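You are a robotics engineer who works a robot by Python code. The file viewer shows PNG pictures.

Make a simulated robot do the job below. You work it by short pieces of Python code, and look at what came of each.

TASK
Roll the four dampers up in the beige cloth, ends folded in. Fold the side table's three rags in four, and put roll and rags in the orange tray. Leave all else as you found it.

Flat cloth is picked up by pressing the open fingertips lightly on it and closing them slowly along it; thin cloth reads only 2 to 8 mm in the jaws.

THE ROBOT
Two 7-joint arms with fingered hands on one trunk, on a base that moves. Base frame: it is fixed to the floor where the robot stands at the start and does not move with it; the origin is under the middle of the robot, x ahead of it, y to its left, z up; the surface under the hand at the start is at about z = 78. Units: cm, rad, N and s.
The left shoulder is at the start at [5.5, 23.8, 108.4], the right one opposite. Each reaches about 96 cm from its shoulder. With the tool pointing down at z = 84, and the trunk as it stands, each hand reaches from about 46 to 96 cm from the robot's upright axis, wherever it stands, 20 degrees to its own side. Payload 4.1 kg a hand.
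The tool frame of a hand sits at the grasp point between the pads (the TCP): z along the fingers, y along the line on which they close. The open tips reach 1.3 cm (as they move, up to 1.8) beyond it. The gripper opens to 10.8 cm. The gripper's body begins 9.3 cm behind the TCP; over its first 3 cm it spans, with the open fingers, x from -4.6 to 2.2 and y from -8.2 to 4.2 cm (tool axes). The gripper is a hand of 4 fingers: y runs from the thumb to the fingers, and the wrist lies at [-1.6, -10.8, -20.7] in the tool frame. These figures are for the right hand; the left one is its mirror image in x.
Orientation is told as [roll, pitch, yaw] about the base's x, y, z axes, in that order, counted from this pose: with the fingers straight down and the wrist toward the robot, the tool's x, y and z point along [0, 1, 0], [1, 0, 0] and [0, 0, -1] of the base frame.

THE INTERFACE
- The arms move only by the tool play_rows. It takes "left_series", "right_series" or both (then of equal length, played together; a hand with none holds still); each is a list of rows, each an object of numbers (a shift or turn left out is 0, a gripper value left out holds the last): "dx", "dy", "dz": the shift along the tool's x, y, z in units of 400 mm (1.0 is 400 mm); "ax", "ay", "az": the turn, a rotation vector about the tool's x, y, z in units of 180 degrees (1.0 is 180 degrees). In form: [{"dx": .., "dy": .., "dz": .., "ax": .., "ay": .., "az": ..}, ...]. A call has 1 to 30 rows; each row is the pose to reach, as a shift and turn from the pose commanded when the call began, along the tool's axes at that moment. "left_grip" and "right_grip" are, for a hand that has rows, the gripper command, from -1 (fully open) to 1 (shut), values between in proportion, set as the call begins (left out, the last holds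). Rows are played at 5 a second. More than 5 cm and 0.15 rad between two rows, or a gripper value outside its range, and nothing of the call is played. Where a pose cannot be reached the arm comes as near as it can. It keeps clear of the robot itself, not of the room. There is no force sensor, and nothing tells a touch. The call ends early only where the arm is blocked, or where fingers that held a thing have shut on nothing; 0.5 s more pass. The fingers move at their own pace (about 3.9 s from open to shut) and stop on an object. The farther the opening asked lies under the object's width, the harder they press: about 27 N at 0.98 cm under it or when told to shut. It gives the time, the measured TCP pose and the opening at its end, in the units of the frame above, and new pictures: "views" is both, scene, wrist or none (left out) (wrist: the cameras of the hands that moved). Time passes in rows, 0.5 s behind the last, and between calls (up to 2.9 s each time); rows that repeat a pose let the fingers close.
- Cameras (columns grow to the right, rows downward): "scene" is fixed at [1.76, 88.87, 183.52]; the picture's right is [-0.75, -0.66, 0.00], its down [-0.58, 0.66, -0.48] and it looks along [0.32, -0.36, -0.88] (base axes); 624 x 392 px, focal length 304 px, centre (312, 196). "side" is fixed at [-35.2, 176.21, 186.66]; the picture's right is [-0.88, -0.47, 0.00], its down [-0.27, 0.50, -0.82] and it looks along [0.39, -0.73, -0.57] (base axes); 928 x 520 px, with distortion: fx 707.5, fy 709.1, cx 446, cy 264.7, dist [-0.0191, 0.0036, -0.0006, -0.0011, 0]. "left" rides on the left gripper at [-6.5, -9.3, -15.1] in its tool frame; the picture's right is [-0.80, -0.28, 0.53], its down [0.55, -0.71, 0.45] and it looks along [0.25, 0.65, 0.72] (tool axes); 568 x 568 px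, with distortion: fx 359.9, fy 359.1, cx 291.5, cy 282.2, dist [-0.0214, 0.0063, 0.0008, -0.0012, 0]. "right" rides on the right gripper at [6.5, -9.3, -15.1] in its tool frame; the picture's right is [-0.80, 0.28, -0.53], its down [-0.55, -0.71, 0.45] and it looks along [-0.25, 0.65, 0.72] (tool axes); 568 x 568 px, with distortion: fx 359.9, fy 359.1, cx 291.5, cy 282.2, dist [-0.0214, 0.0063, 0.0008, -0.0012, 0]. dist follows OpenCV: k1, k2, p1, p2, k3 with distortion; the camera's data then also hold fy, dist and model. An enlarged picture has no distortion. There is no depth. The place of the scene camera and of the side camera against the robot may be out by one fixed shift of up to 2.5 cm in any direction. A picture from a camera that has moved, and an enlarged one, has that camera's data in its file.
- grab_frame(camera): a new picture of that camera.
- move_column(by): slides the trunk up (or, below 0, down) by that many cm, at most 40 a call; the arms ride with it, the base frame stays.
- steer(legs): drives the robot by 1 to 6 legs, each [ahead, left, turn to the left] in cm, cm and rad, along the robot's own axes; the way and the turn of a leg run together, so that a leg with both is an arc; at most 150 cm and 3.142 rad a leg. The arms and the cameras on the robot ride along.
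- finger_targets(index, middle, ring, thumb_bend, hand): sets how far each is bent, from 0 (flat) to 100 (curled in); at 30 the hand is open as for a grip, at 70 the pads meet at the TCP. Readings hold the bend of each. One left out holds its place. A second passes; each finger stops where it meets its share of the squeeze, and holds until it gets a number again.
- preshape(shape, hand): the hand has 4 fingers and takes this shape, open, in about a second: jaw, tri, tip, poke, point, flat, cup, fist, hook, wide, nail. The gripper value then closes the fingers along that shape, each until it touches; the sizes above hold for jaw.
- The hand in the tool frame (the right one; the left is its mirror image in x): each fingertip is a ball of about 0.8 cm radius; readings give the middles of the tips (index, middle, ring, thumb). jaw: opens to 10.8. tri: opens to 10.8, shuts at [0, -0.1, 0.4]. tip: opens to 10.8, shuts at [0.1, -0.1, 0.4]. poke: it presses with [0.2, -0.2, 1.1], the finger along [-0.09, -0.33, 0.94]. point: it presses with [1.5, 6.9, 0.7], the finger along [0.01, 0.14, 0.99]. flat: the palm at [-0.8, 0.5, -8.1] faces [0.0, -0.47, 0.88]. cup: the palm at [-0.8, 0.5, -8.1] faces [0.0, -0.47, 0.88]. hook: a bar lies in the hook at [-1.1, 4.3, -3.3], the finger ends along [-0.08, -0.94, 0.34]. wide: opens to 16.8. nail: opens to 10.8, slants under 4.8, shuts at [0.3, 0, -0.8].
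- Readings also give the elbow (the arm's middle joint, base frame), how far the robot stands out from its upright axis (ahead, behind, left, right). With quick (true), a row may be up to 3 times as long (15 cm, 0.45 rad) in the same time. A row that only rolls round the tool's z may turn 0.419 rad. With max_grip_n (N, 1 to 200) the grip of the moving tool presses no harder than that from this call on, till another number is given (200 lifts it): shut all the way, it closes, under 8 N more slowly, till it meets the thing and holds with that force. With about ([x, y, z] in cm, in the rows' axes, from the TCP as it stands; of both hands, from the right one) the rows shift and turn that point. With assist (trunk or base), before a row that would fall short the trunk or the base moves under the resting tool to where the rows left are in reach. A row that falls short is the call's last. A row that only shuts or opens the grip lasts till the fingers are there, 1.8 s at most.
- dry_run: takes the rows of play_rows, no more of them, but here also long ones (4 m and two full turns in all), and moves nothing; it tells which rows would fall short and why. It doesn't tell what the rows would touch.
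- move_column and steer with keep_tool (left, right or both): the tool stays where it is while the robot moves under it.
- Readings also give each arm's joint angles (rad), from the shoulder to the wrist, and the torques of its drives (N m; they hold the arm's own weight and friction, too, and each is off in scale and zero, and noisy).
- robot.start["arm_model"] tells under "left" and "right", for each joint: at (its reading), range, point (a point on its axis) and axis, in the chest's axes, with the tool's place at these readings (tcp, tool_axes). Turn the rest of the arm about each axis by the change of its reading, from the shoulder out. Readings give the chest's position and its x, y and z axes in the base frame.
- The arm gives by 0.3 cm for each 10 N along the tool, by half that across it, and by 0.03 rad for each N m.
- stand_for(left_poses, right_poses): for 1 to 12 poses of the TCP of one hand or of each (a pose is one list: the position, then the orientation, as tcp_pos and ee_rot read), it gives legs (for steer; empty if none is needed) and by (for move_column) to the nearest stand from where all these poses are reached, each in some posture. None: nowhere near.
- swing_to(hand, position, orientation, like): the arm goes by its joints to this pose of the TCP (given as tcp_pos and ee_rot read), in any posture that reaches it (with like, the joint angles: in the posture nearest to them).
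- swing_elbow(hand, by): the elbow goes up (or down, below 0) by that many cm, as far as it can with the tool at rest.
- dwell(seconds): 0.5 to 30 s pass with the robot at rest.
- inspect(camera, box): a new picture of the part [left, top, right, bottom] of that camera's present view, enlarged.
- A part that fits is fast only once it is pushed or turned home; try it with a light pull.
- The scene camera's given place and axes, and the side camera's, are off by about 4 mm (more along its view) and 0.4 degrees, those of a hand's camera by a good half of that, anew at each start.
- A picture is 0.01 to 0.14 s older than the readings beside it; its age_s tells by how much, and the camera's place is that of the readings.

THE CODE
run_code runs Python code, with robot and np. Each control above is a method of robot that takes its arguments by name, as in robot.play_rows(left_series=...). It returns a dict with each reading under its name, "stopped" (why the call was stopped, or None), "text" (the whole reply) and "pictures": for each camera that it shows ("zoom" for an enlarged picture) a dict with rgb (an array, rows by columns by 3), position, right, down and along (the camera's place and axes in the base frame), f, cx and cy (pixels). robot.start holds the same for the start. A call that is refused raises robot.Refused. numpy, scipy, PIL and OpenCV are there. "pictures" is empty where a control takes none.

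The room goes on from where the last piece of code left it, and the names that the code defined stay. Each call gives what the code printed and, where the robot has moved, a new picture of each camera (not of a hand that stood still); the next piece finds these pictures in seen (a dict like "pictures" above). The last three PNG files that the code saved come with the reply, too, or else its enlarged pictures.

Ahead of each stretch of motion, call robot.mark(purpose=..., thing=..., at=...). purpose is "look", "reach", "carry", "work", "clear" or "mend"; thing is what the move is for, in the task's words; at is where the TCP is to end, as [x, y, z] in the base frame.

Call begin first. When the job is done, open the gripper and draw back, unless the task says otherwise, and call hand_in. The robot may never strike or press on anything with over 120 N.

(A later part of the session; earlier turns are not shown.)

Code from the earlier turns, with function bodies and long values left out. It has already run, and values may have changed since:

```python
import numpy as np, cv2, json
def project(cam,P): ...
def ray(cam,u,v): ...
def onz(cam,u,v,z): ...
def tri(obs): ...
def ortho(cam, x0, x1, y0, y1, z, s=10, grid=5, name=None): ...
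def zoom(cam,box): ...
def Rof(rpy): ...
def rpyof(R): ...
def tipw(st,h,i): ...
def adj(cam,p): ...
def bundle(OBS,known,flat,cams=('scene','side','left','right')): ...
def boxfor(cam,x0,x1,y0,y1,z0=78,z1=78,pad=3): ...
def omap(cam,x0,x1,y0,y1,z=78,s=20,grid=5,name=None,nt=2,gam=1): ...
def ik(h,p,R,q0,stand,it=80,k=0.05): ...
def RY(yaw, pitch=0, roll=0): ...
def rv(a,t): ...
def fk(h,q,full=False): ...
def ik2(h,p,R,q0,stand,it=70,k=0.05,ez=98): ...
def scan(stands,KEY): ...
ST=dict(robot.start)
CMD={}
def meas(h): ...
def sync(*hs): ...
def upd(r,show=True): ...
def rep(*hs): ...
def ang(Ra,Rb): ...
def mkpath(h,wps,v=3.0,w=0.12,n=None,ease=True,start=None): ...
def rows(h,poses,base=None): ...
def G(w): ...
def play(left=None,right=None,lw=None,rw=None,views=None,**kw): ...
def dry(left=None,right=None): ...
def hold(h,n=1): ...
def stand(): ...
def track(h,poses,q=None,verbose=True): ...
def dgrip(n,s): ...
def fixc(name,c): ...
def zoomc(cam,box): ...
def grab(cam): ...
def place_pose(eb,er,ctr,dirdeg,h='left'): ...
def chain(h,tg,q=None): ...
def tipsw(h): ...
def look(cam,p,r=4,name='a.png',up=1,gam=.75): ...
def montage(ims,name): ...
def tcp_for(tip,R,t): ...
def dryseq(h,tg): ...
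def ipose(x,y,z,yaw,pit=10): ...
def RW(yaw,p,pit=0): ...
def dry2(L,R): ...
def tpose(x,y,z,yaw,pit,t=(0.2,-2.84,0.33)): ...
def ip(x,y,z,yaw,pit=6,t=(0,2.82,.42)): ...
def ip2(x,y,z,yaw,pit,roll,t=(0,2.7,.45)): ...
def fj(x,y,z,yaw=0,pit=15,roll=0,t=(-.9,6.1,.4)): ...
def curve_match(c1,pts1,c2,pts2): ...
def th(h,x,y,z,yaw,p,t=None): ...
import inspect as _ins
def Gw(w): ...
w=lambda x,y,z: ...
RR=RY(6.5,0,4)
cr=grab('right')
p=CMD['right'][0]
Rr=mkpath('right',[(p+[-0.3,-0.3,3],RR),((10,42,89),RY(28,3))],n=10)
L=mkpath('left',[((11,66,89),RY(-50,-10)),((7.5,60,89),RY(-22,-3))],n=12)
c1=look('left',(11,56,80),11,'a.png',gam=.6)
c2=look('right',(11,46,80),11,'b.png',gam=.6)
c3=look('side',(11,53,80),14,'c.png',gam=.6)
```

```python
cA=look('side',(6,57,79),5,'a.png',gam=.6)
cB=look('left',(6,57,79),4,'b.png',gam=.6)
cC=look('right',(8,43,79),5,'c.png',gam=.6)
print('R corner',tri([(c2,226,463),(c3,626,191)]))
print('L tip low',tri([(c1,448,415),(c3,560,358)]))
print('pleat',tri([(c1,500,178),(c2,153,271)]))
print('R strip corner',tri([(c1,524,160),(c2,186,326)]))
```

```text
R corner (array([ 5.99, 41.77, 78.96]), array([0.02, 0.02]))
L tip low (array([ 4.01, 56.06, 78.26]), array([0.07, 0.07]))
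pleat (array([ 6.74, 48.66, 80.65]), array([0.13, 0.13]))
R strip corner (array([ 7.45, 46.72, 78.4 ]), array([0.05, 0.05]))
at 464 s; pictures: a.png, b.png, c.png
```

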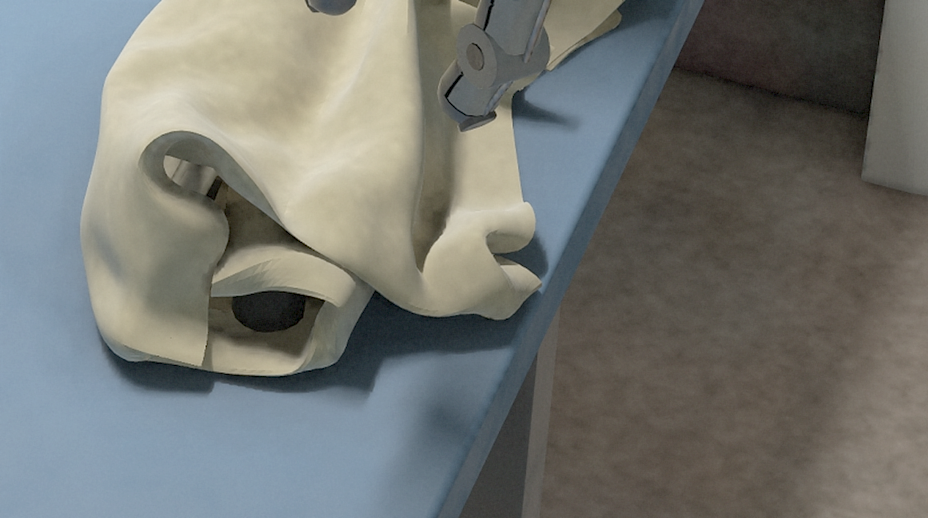

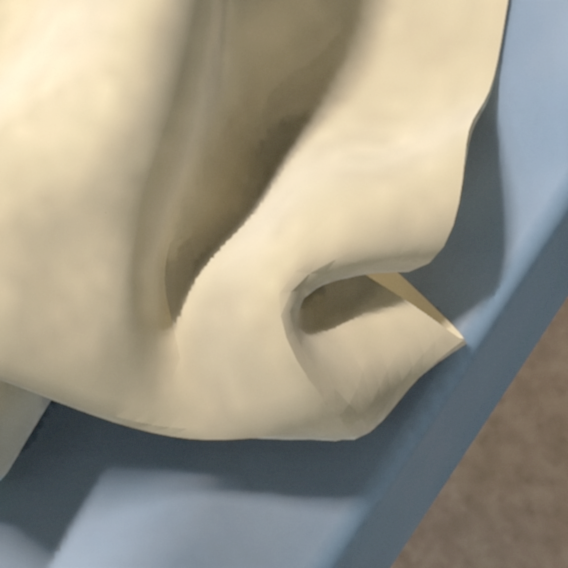

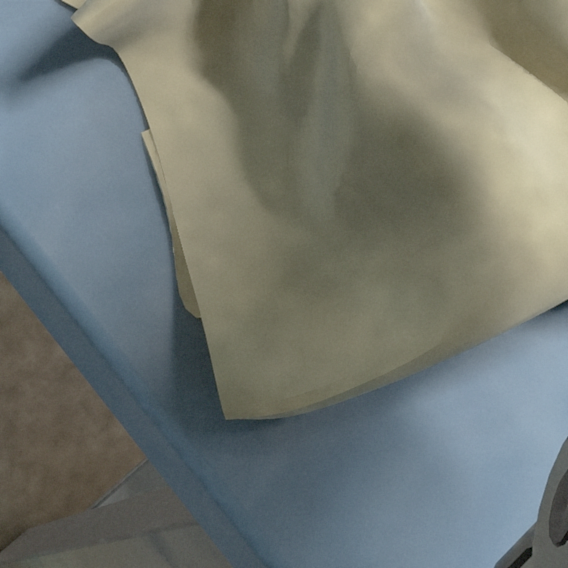

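```python
for yaw,pit in [(30,-10),(30,-15),(30,-20),(45,-15),(45,-20),(20,-15)]:
    R=RY(yaw,pit)
    a=tcp_for((8.6,43.8,78.95),R,(0,2.4,.42));b=tcp_for((5.6,42.8,79.1),R,(0.15,.52,.45))
    P=mkpath('right',[(a+[0,0,4],R),(a,R),(b,R),(b+[1,0,5],R),(b+[6,0,12],RY(yaw,-5))],n=28)
    print(yaw,pit,dry2(hold('left',28),P)[:150])
```

```text
30 -10 every row is in reach
30 -15 every row is in reach
30 -20 every row is in reach
45 -15 right hand would fall short: row 27 (row 27: the arm would meet the robot's body; short by 0.7 cm and 0.017 rad; another posture of the arm reaches th
45 -20 right hand would fall short: row 26, 27, 28 (row 26: the arm would meet the robot's body; short by 0.7 cm and 0.017 rad; another posture of the arm re
20 -15 every row is in reach
at 464 s; pictures: scene, side
```

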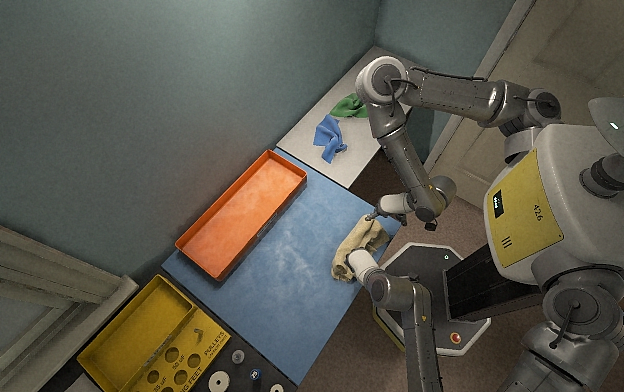

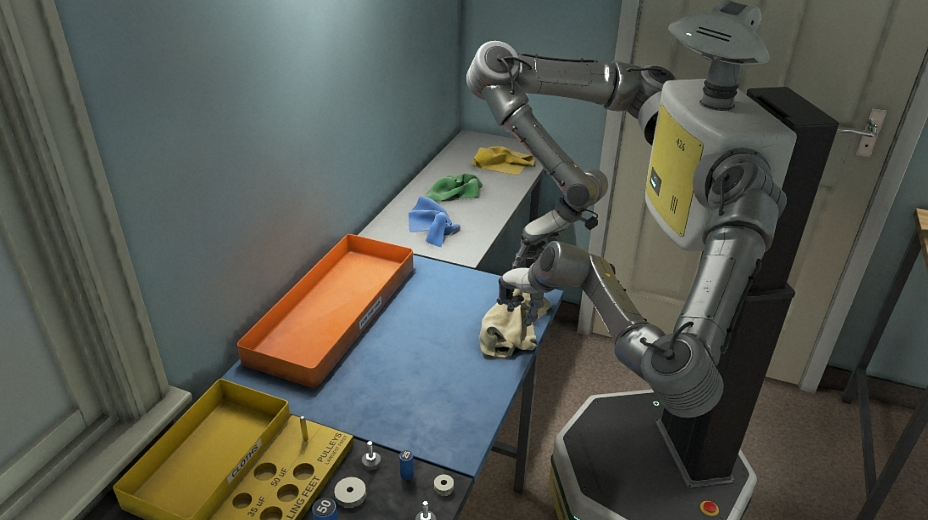

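```python
Rr_=RY(22,-18);Rl_=RY(-15,-18)
ra=tcp_for((8.4,43.9,79.1),Rr_,(0,2.4,.42));rb=tcp_for((5.6,42.9,79.25),Rr_,(0.15,.52,.45))
la=tcp_for((7.9,56.6,79.15),Rl_,(0,3.05,.4));lb=tcp_for((4.6,57.3,79.3),Rl_,(-.16,.45,.48))
L=mkpath('left',[(la+[0,0,4],Rl_),(la,Rl_)],n=14);Rr=mkpath('right',[(ra+[0,0,4],Rr_),(ra,Rr_)],n=14)
print(dry2(L,Rr))
r=play(L,Rr,lw=4.6,rw=3.2)
print(tipsw('left'),tipsw('right'))
c1=look('left',(6,56,79),6,'a.png',gam=.6)
c2=look('right',(7,44,79),6,'b.png',gam=.6)
c3=look('side',(9,53,80),12,'c.png',gam=.6)
```

```text
every row is in reach
[array([ 7.67, 56.59, 79.13]), array([ 2.18, 58.42, 77.33])] [array([ 8.25, 44.  , 78.98]), array([ 4.22, 42.14, 77.78])]
at 467 s; pictures: scene, right, left, side, a.png, b.png, c.png
```

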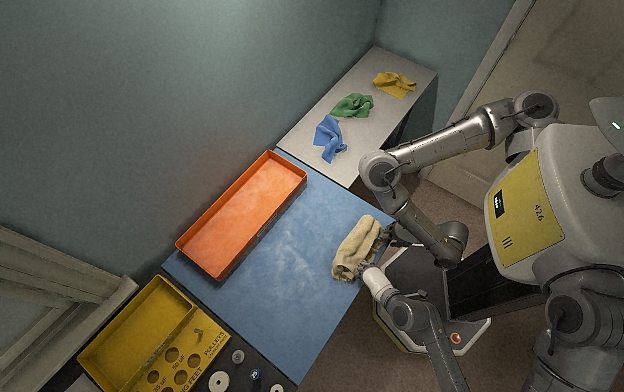

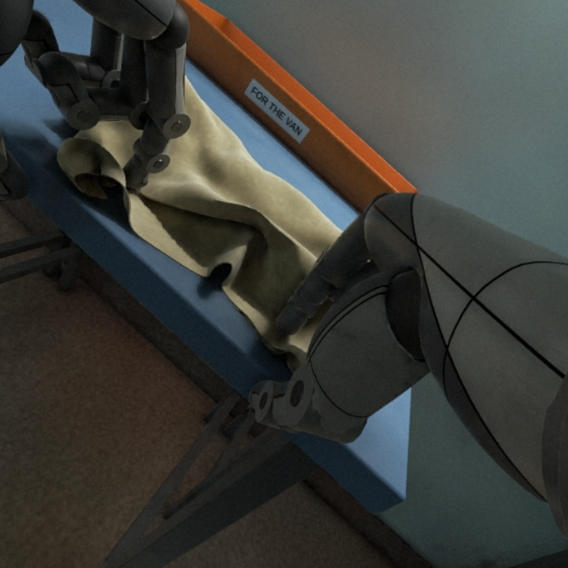

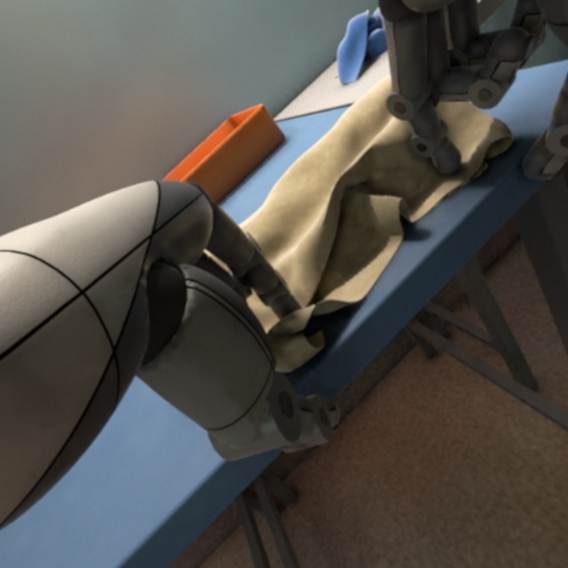

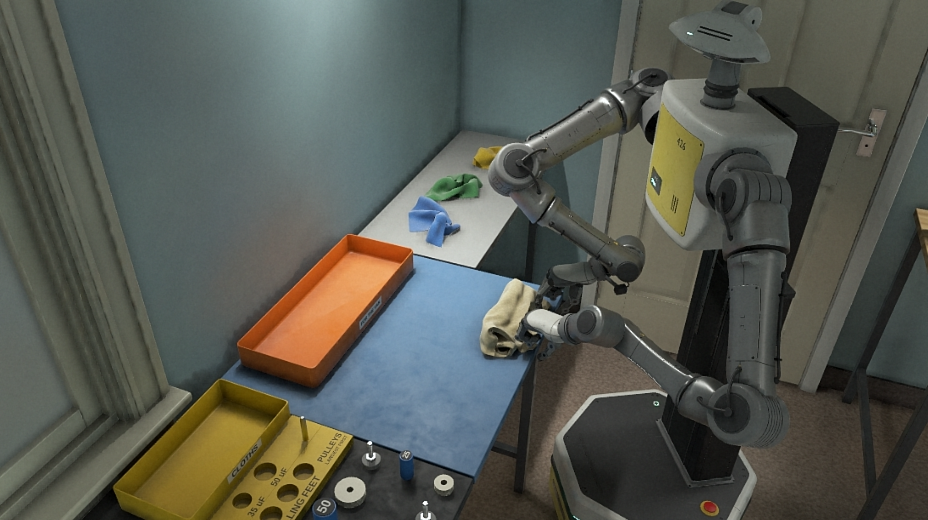

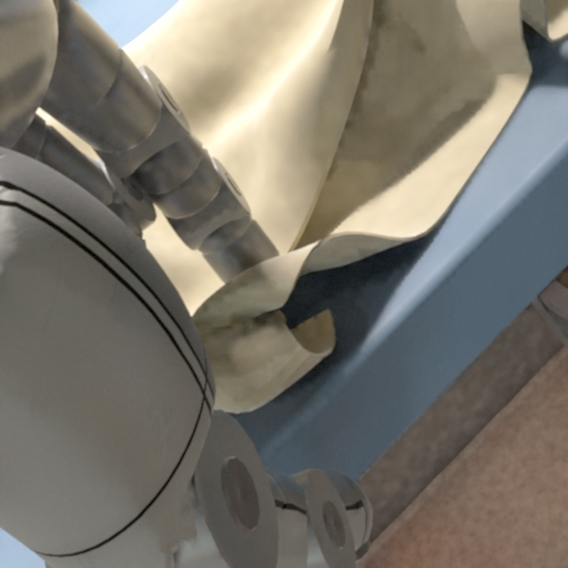

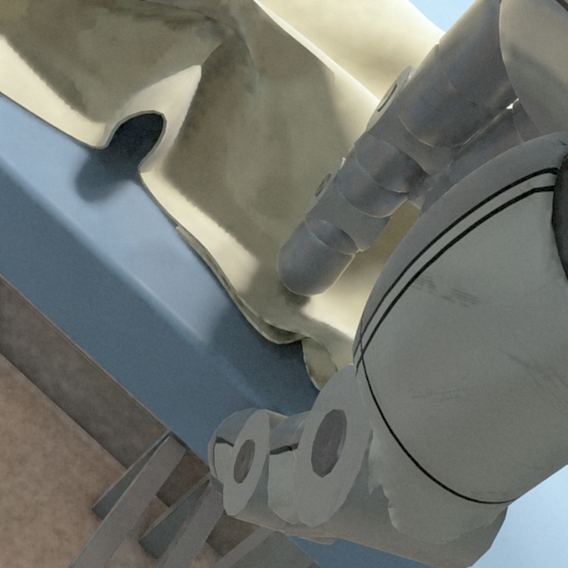

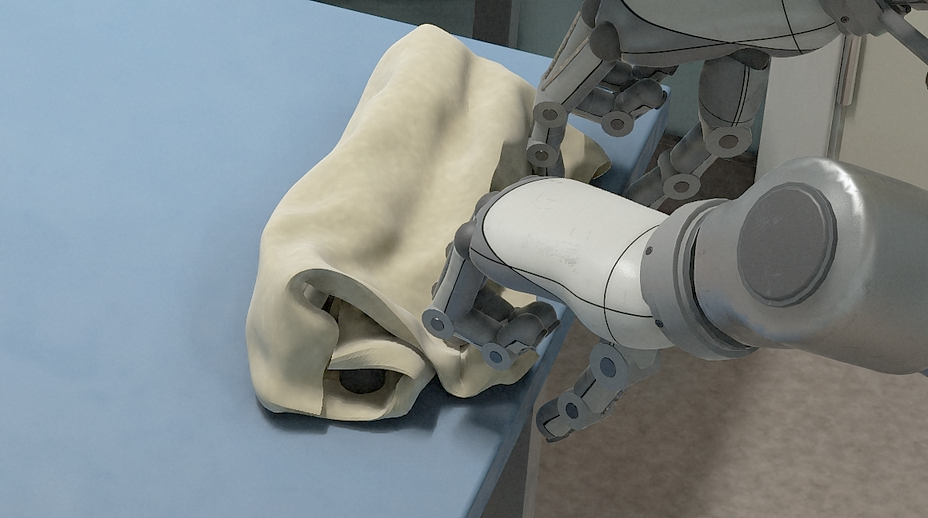

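```python
L=mkpath('left',[(lb+[0,0,-0.15],Rl_)],n=8,ease=False)+[(lb+[0,0,0.1],Rl_)]*2
Rr=mkpath('right',[(rb+[0,0,-0.2],Rr_)],n=6,ease=False)+[(rb+[0,0,0.0],Rr_)]*4
r=play(L,Rr,lw=0,rw=0,max_grip_n=7)
print(tipsw('left'),tipsw('right'))
c1=look('left',(5,56,79),6,'a.png',gam=.6)
c2=look('right',(6,44,79),6,'b.png',gam=.6)
```

```text
[array([ 4.54, 57.23, 79.39]), array([ 3.13, 57.84, 78.96])] [array([ 5.29, 42.87, 79.19]), array([ 4.41, 42.39, 78.83])]
at 470 s; pictures: scene, right, left, side, a.png, b.png
```

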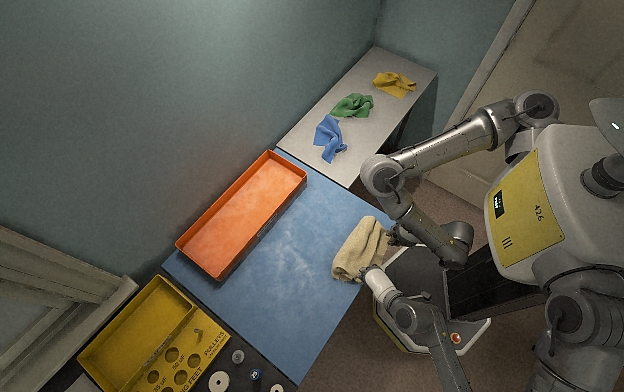

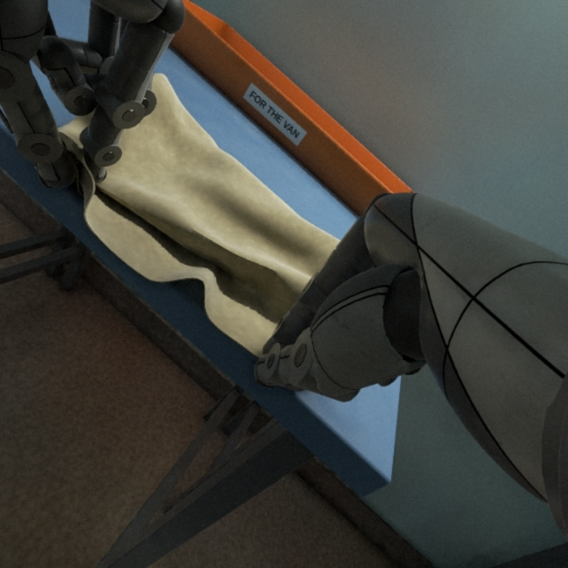

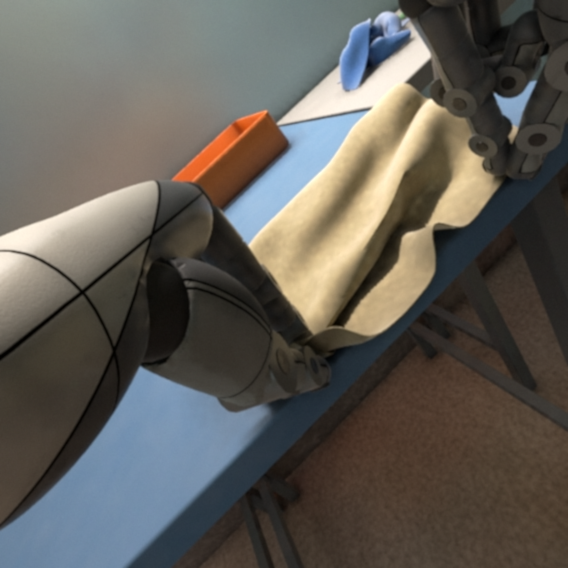

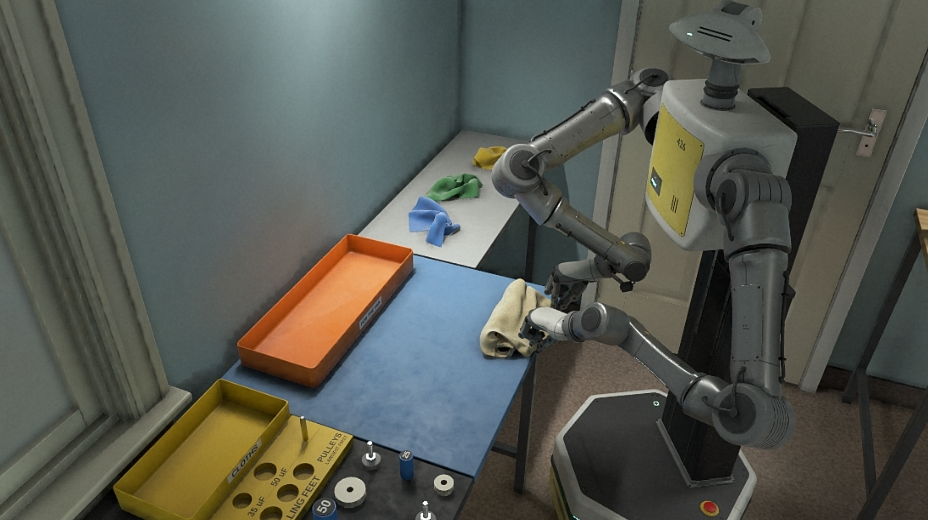

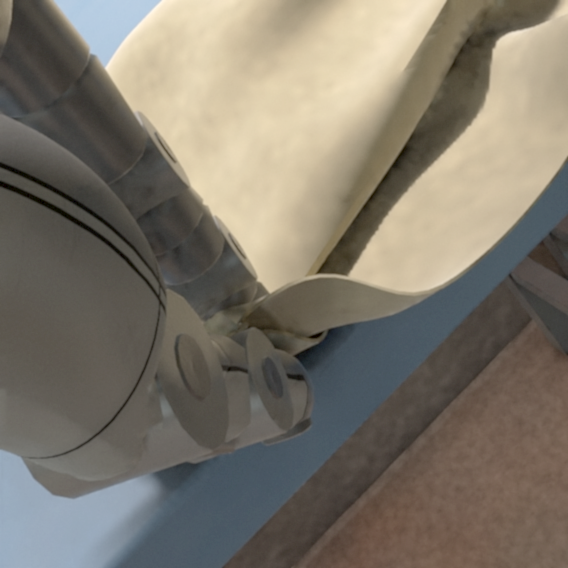

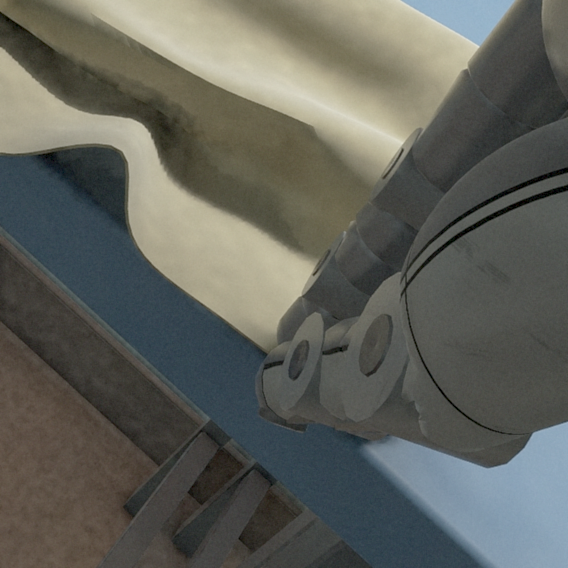

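```python
pl,pr=CMD['left'][0],CMD['right'][0]
L=[(pl,Rl_)]+mkpath('left',[(pl+[0.8,0.3,2.5],Rl_),(pl+[3,1.0,6.5],RY(-15,-10))],n=8)
Rr=[(pr,Rr_)]+mkpath('right',[(pr+[0.8,0,2.5],Rr_),(pr+[3,0,6.5],RY(22,-8))],n=8)
print(dry2(L,Rr))
r=play(L,Rr,max_grip_n=18)
c1=look('left',(9,54,82),10,'a.png',gam=.6)
c2=look('right',(9,47,82),10,'b.png',gam=.6)
```

```text
every row is in reach
at 472 s; pictures: scene, right, left, side, a.png, b.png
```

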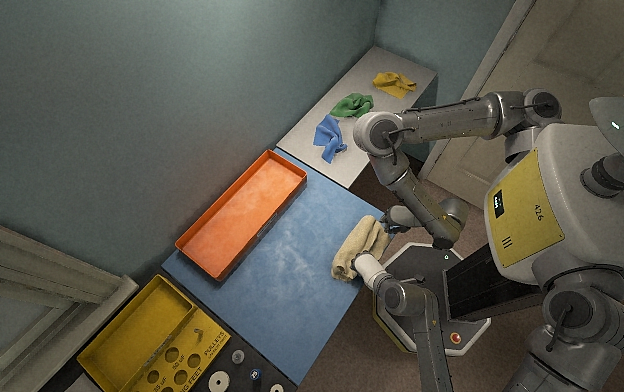

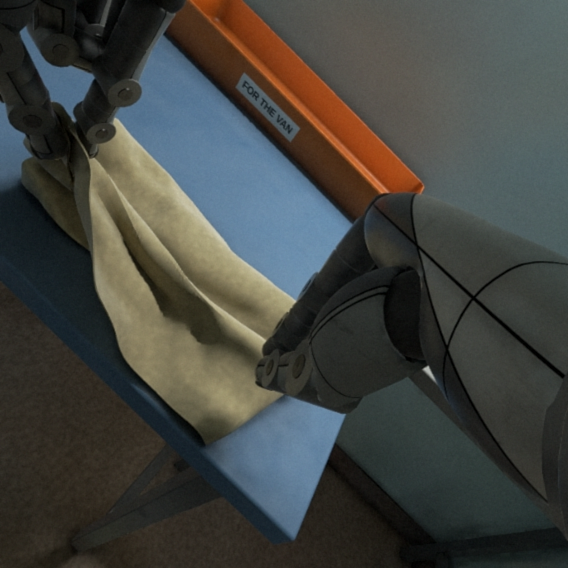

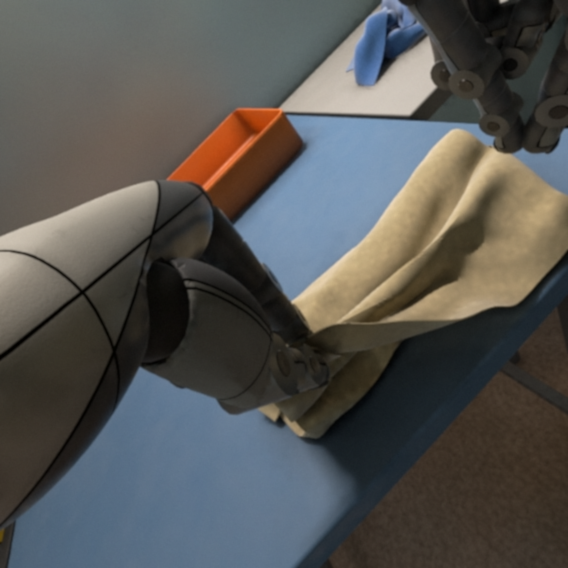

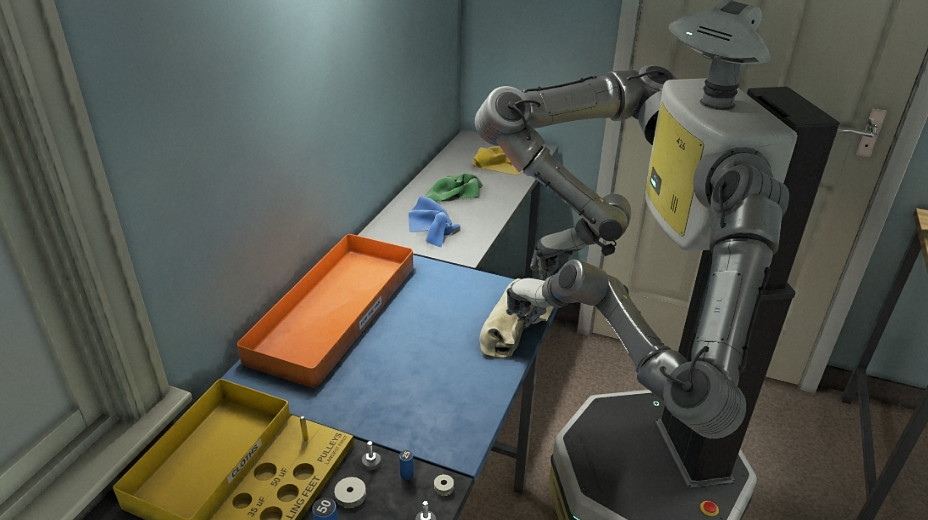

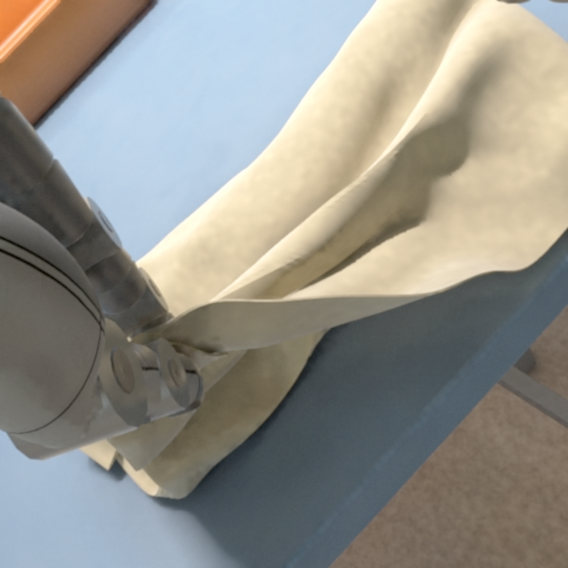

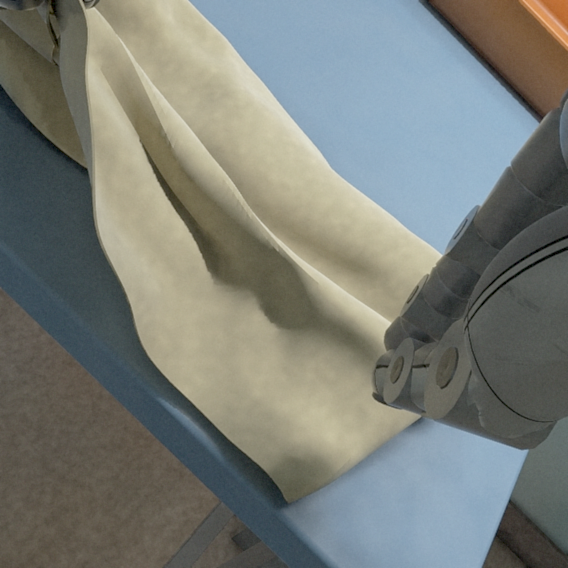

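```python
cl=grab('left');cr=grab('right')
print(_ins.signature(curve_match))
ptsL=[(400,340),(450,322),(480,309),(520,305),(545,278),(566,256)]
polyR=[(88,245),(95,290),(112,325),(120,352),(150,390),(180,418),(205,445)]
for p in ptsL:
    print(p,curve_match(cl,[p],cr,polyR))
print(onz(cr,205,445,78.3))
```

```text
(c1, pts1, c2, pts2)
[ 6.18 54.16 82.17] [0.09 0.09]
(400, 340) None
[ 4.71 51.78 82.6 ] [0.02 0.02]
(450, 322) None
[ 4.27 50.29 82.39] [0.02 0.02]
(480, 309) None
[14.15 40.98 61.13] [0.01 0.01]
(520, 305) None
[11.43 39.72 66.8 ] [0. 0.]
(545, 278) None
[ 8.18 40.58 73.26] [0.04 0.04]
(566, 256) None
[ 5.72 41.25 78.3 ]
at 474 s; pictures: none, as the robot has not moved
```

```python
cA=look('left',(5,47,80),6,'a.png',gam=.6)
cB=look('right',(5.5,45,79.5),6,'b.png',gam=.6)
cC=look('side',(5.5,46,80),7,'c.png',gam=.6)
cD=look('scene',(5.5,46,80),8,None,gam=.6)
```

```text
at 474 s; pictures: a.png, b.png, c.png
```

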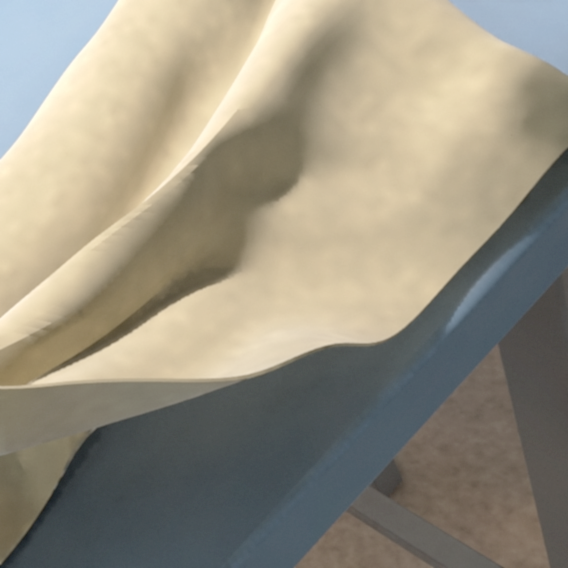

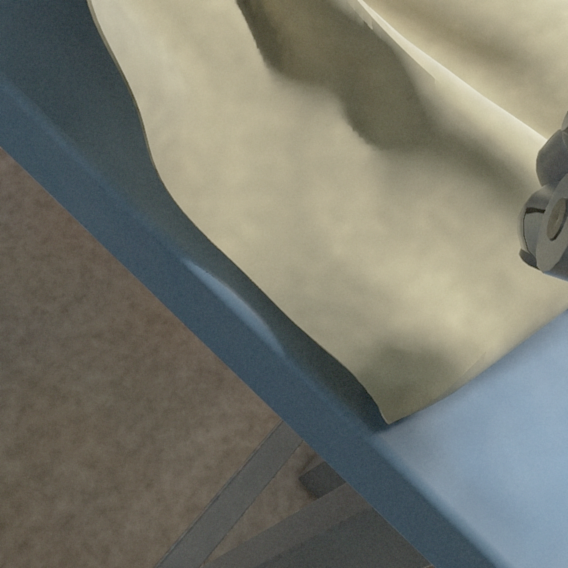

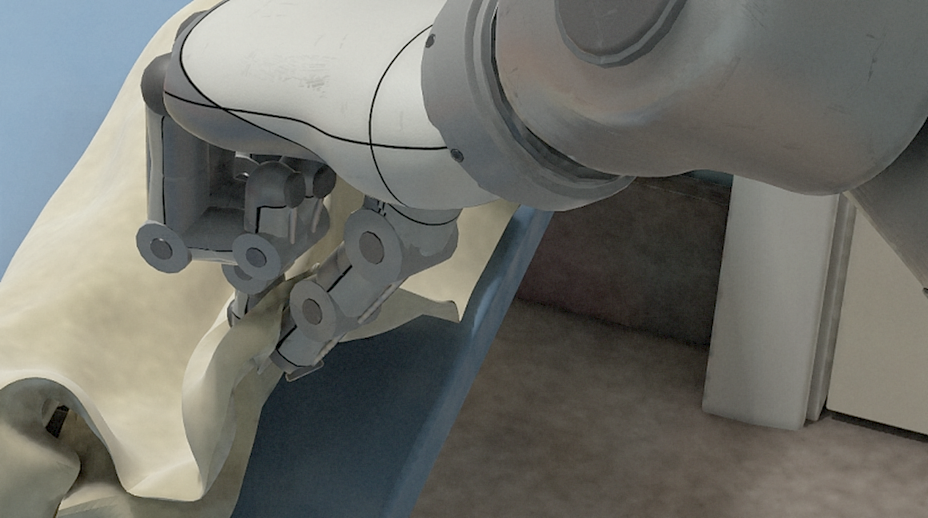

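```python
polyR=[(88,0),(110,50),(135,100),(150,155),(170,195),(215,245),(260,290),(310,335),(350,370),(375,400),(388,423)]
curve_match(cA,[(250,376),(330,345),(395,337),(440,290),(490,238),(530,192),(565,150)],cB,polyR)
polyS=[(456,303),(459,321),(475,290),(495,250),(520,205)]
print('side');curve_match(cB,[(150,155),(170,195),(215,245),(260,290),(310,335),(350,370)],cC,polyS)
```

```text
[ 4.59 51.17 82.26] [0.01 0.01]
[ 4.69 49.33 80.89] [0.02 0.02]
[17.22 38.93 55.79] [0. 0.]
[12.99 39.59 64.07] [0.01 0.01]
[ 9.81 40.12 70.29] [0. 0.]
[ 7.58 40.84 74.79] [0. 0.]
[ 6.08 41.33 77.84] [0. 0.]
side
[ 4.75 48.8  80.1 ] [0. 0.]
[ 4.93 48.03 79.31] [0.02 0.02]
[ 5.42 46.71 78.35] [0. 0.]
[ 5.93 45.35 77.53] [0. 0.]
[ 5.34 43.83 79.13] [0. 0.]
[ 5.21 42.73 79.72] [0. 0.]
at 474 s; pictures: none, as the robot has not moved
```

```python
R=RY(22,-20);tt=(-0.05,-1.85,0.35)
w=lambda x,y,z:(tcp_for((x,y+.2,z+.2),R,tt),R)
Rr=mkpath('right',[w(2.6,46.5,83),w(2.6,48.8,79.3),w(5.8,48.9,79.0),w(6.4,46,79.0),w(6.6,43.2,79.0)],v=1.2)
print(len(Rr),dry2(hold('left',len(Rr)),Rr))
r=play(right=Rr,rw=2.1)
rep('right');print(tipsw('right'))
cA=look('left',(6,45,80),6,'a.png',gam=.6)
cB=look('right',(6.5,44,79.5),6,'b.png',gam=.6)
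```

```text
20 every row is in reach
right [ 8.11 44.05 80.16] cmd [ 8.08 44.05 80.16] rpy [  0.   -19.88  22.12] w 2.23 elb [18.1, 43.3, 116.2] 
   tips [[-0.02, 1.86, 0.51], [-0.94, -0.35, -5.12], [-2.74, -0.81, -6.08], [-0.11, -1.95, 0.26]] 
   q [1.492, -0.017, -2.119, 2.121, -2.445, 1.99, -0.227] tq [16.05, 4.39, 6.05, 4.37, 0.7, 0.98, -0.22]
[array([ 9.9 , 44.76, 80.31]), array([ 6.53, 43.29, 79.25])]
at 479 s; pictures: scene, right, side, a.png, b.png
```

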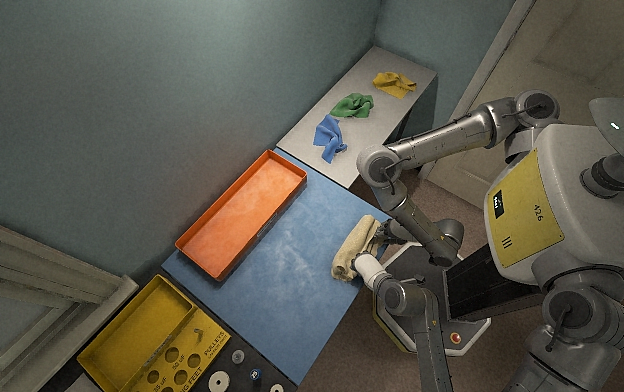

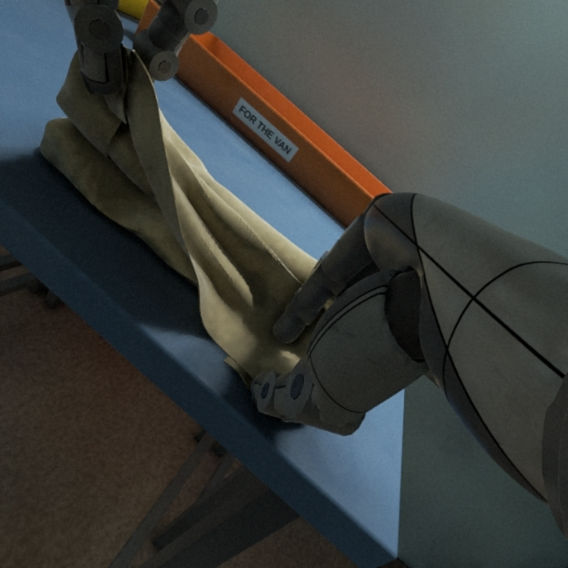

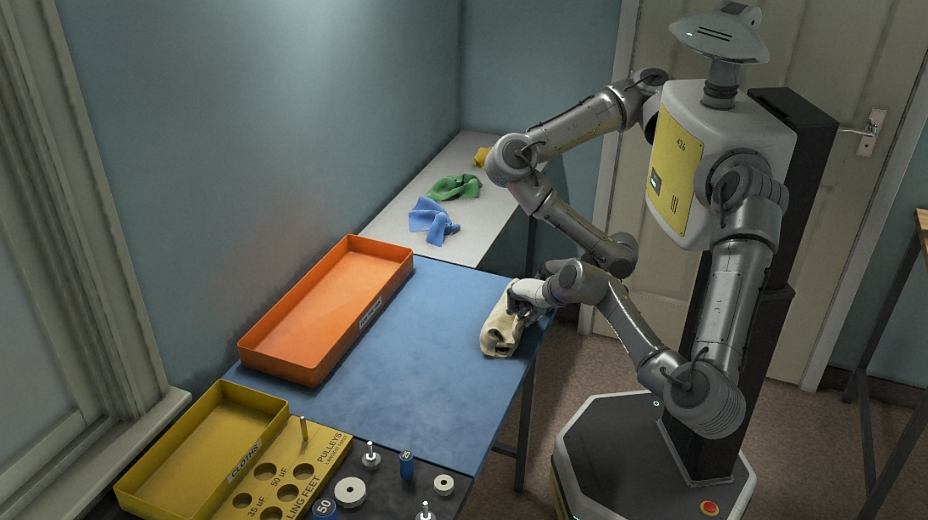

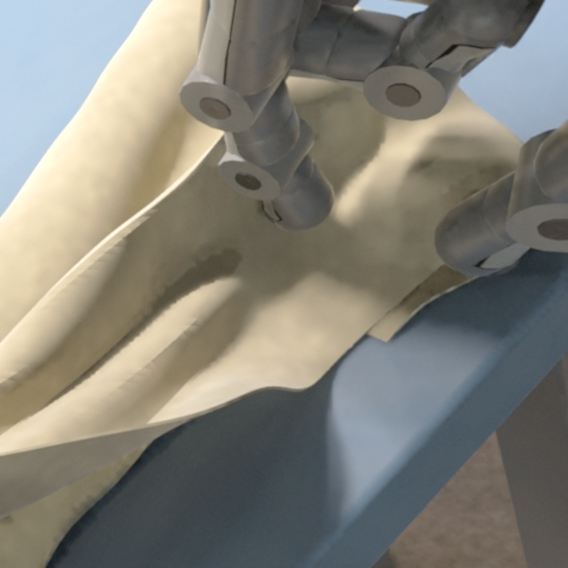

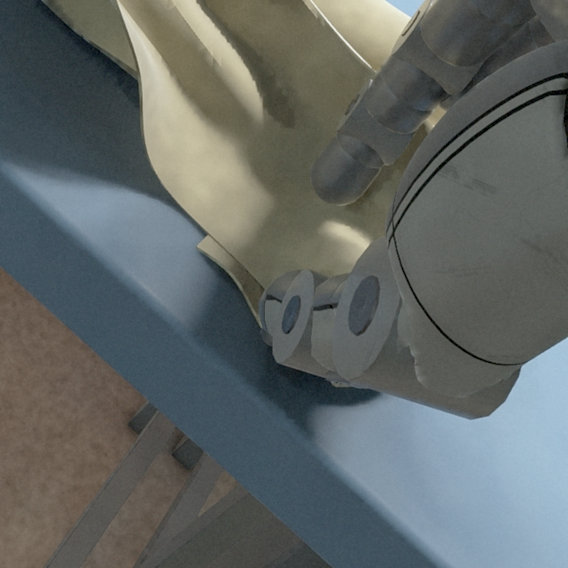

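```python
R=RY(48,-4)
c0=np.array([8.9,44.9,78.85])
Rr=mkpath('right',[((8.4,44.3,80.6),RY(32,-13)),(c0+[0,0,0.9],R),(c0,R)],n=9)
print(dry2(hold('left',len(Rr)),Rr))
r=play(right=Rr,rw=3.1)
print(tipsw('right'))
cA=look('left',(7,45,80),6,'a.png',gam=.6)
p1=c0-1.1*R[:,1];p1[2]=c0[2]+0.05
r=play(right=mkpath('right',[(p1,R)],n=9,ease=False)+[(p1,R)],rw=0,max_grip_n=7)
rep('right');print(tipsw('right'))
cB=look('right',(7.5,44,79.5),6,'b.png',gam=.6)
cC=look('left',(7,45,80),6,'c.png',gam=.6)
```

```text
every row is in reach
[array([10.36, 46.51, 79.2 ]), array([ 7.45, 43.02, 79.06])]
right [ 8.24 44.18 79.16] cmd [ 8.17 44.08 78.9 ] rpy [ 0.11 -4.18 48.19] w 1.55 elb [24.6, 38.69, 122.4] 
   tips [[0.19, 0.93, 0.25], [-0.89, -0.28, -6.47], [-2.67, -0.4, -7.07], [0.1, -0.72, 0.05]] 
   q [1.592, 0.223, -2.161, 2.288, -2.733, 1.518, -0.599] tq [15.39, 5.29, 4.54, 4.94, 0.98, -0.47, -0.42]
[array([ 8.73, 45.01, 78.98]), array([ 7.69, 43.71, 79.06])]
at 484 s; pictures: scene, right, side, a.png, b.png, c.png
```

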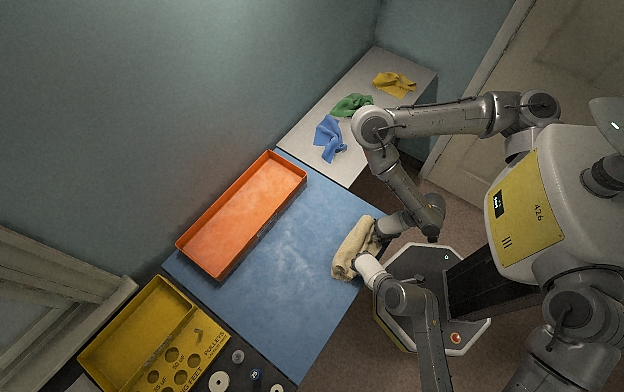

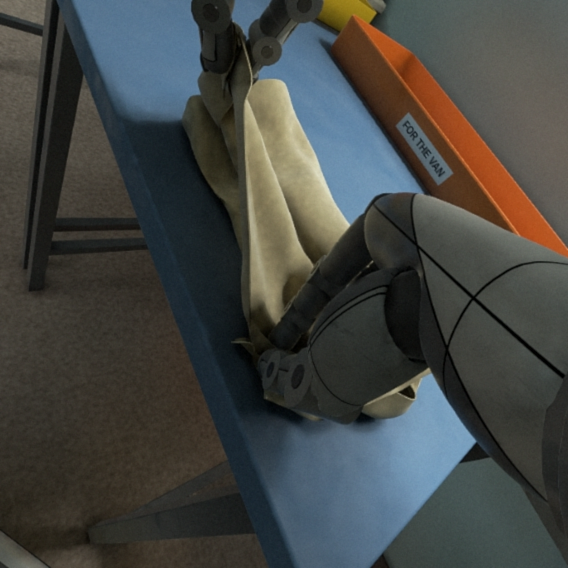

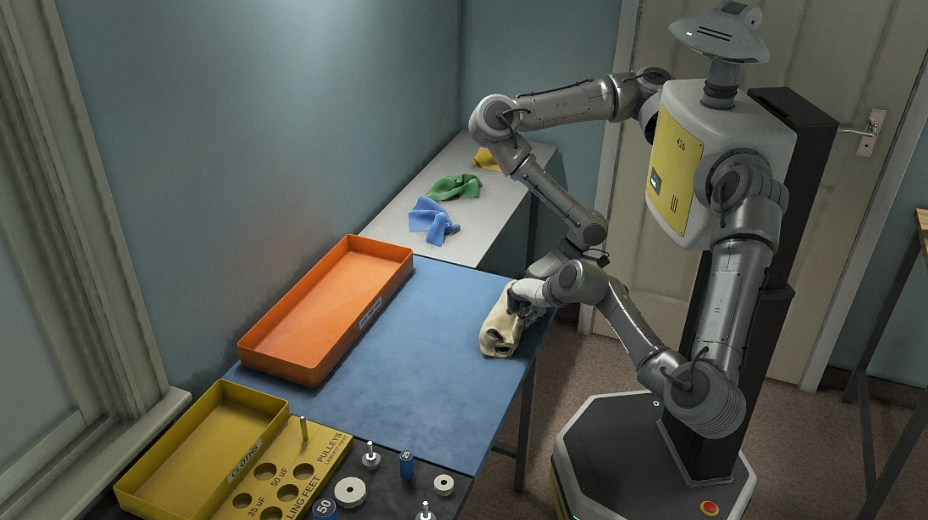

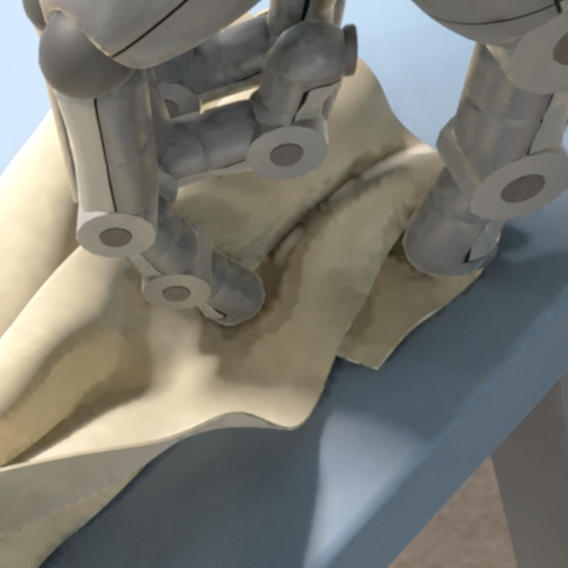

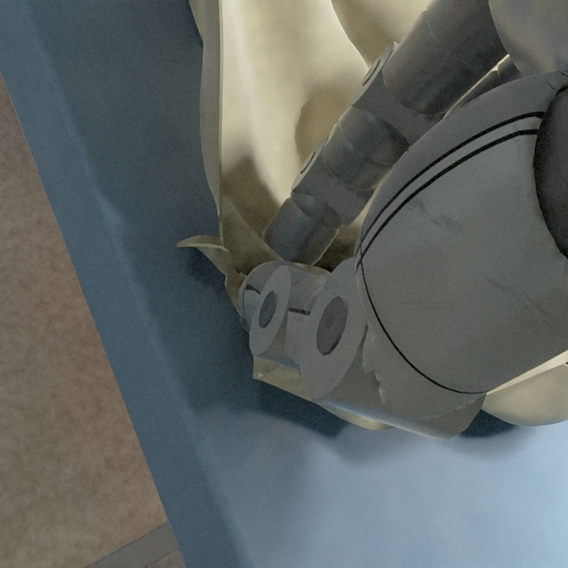

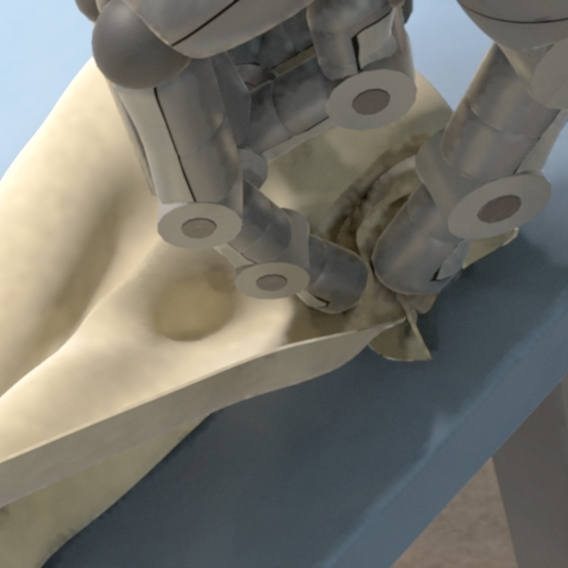

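```python
pr,R=CMD['right']
Rr=[(pr,R)]+mkpath('right',[((8.6,44,82),RY(44,-4)),((10,43.8,87),RY(34,-2)),((14.5,43.8,92),RY(28,2)),((20,44.0,93.5),RY(26,6))],n=16)
L=hold('left',5)+mkpath('left',[((9.5,59,88.5),RY(-15,-6)),((13.5,59.3,92),RY(-15,0)),((19,59.6,93.3),RY(-15,6))],n=12)
print(dry2(L,Rr))
r=play(L,Rr,max_grip_n=18)
c1=look('left',(14,55,81),11,'a.png',gam=.6)
c2=look('right',(15,47,81),11,'b.png',gam=.6)
c3=look('side',(14,54,83),13,'c.png',gam=.6)
```

```text
every row is in reach
at 488 s; pictures: scene, right, left, side, a.png, b.png, c.png
```

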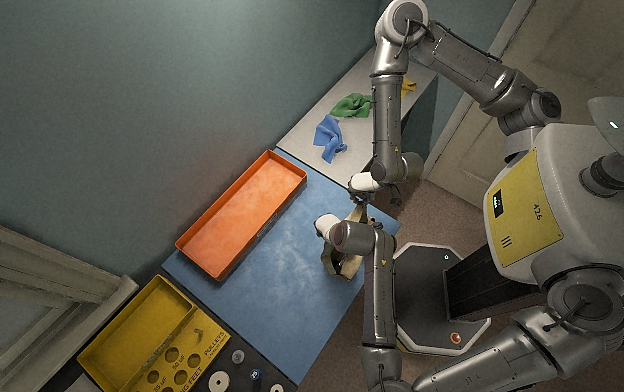

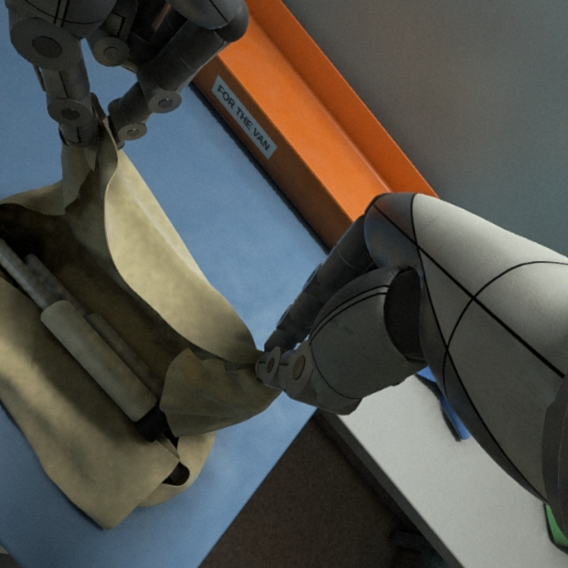

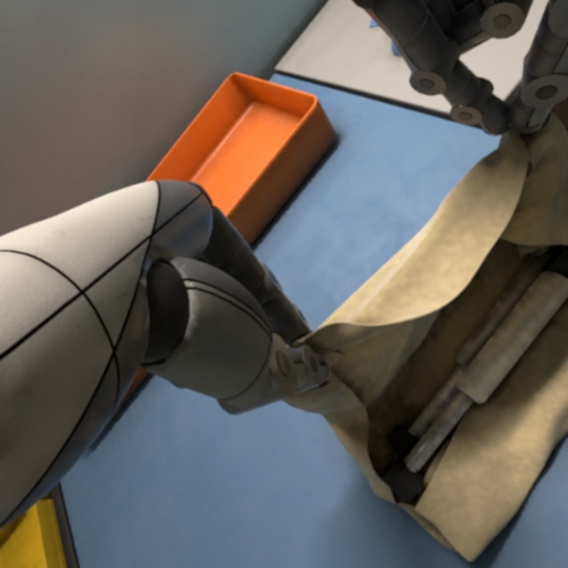

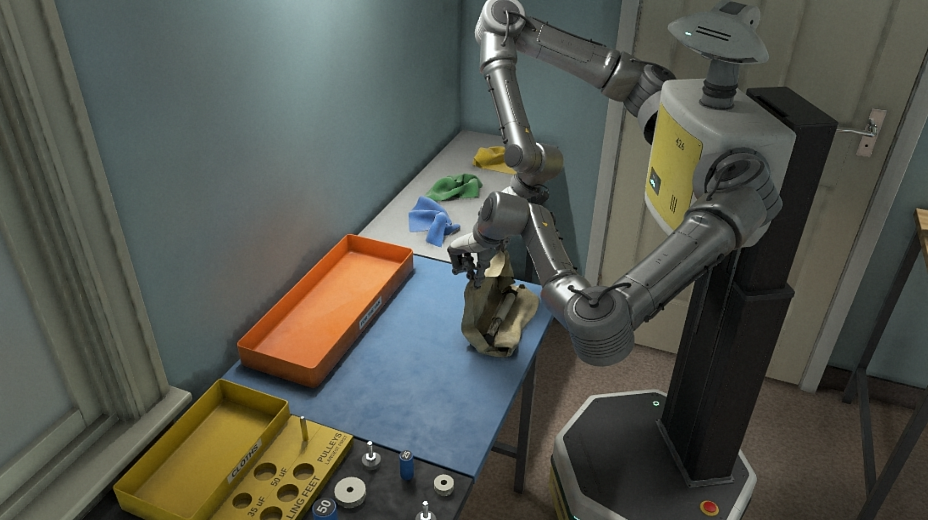

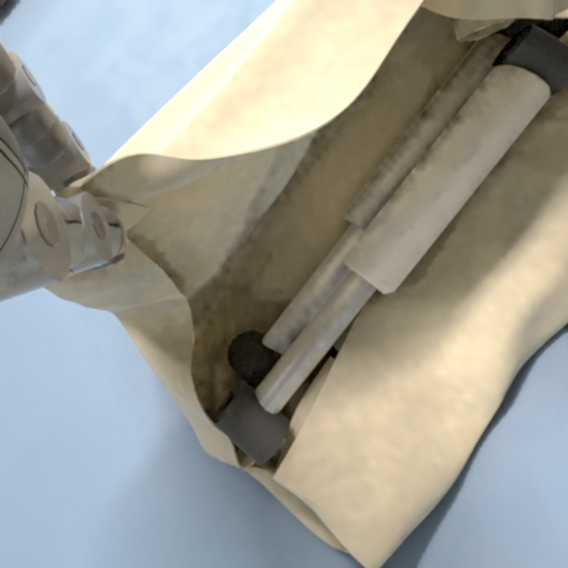

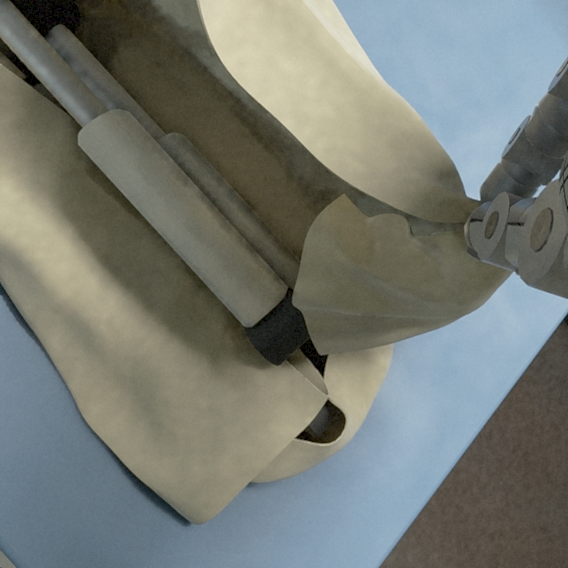

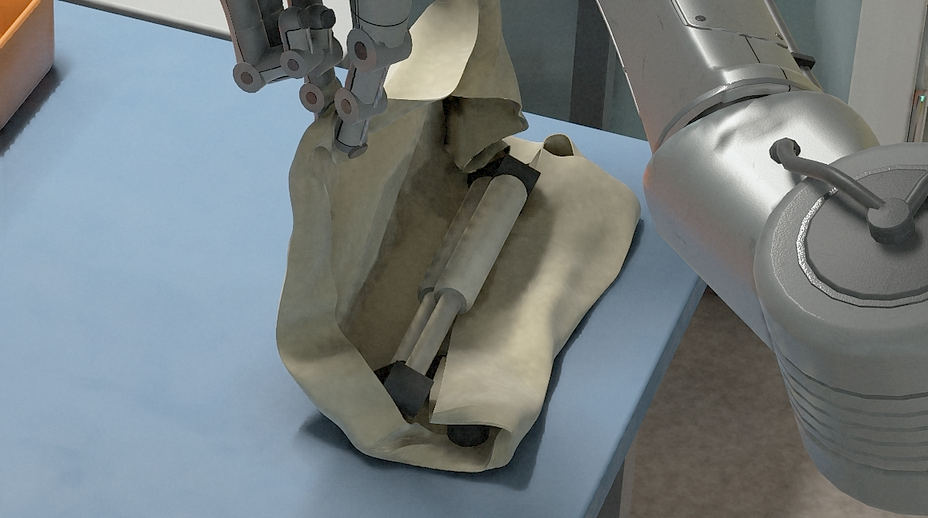

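```python
robot.mark(purpose='mend',thing='beige cloth, opened to roll it again',at=[36,60.5,81])
Rr=mkpath('right',[((27,44.3,91.3),RY(26,8)),((33,44.6,85.5),RY(26,6)),((36.3,44.6,81.2),RY(26,2))],n=14)
L=mkpath('left',[((26,60.2,91.0),RY(-15,8)),((32.3,60.8,85.3),RY(-15,6)),((35.3,61.2,81.2),RY(-15,2))],n=14)
print(dry2(L,Rr))
r=play(L,Rr)
c1=look('side',(20,54,80),16,'a.png',gam=.7)
sc=omap('scene',0,42,33,72,z=79.0,s=20,grid=2,name='b.png',gam=.7)
```

```text
every row is in reach
at 492 s; pictures: scene, right, left, side, a.png, b.png
```

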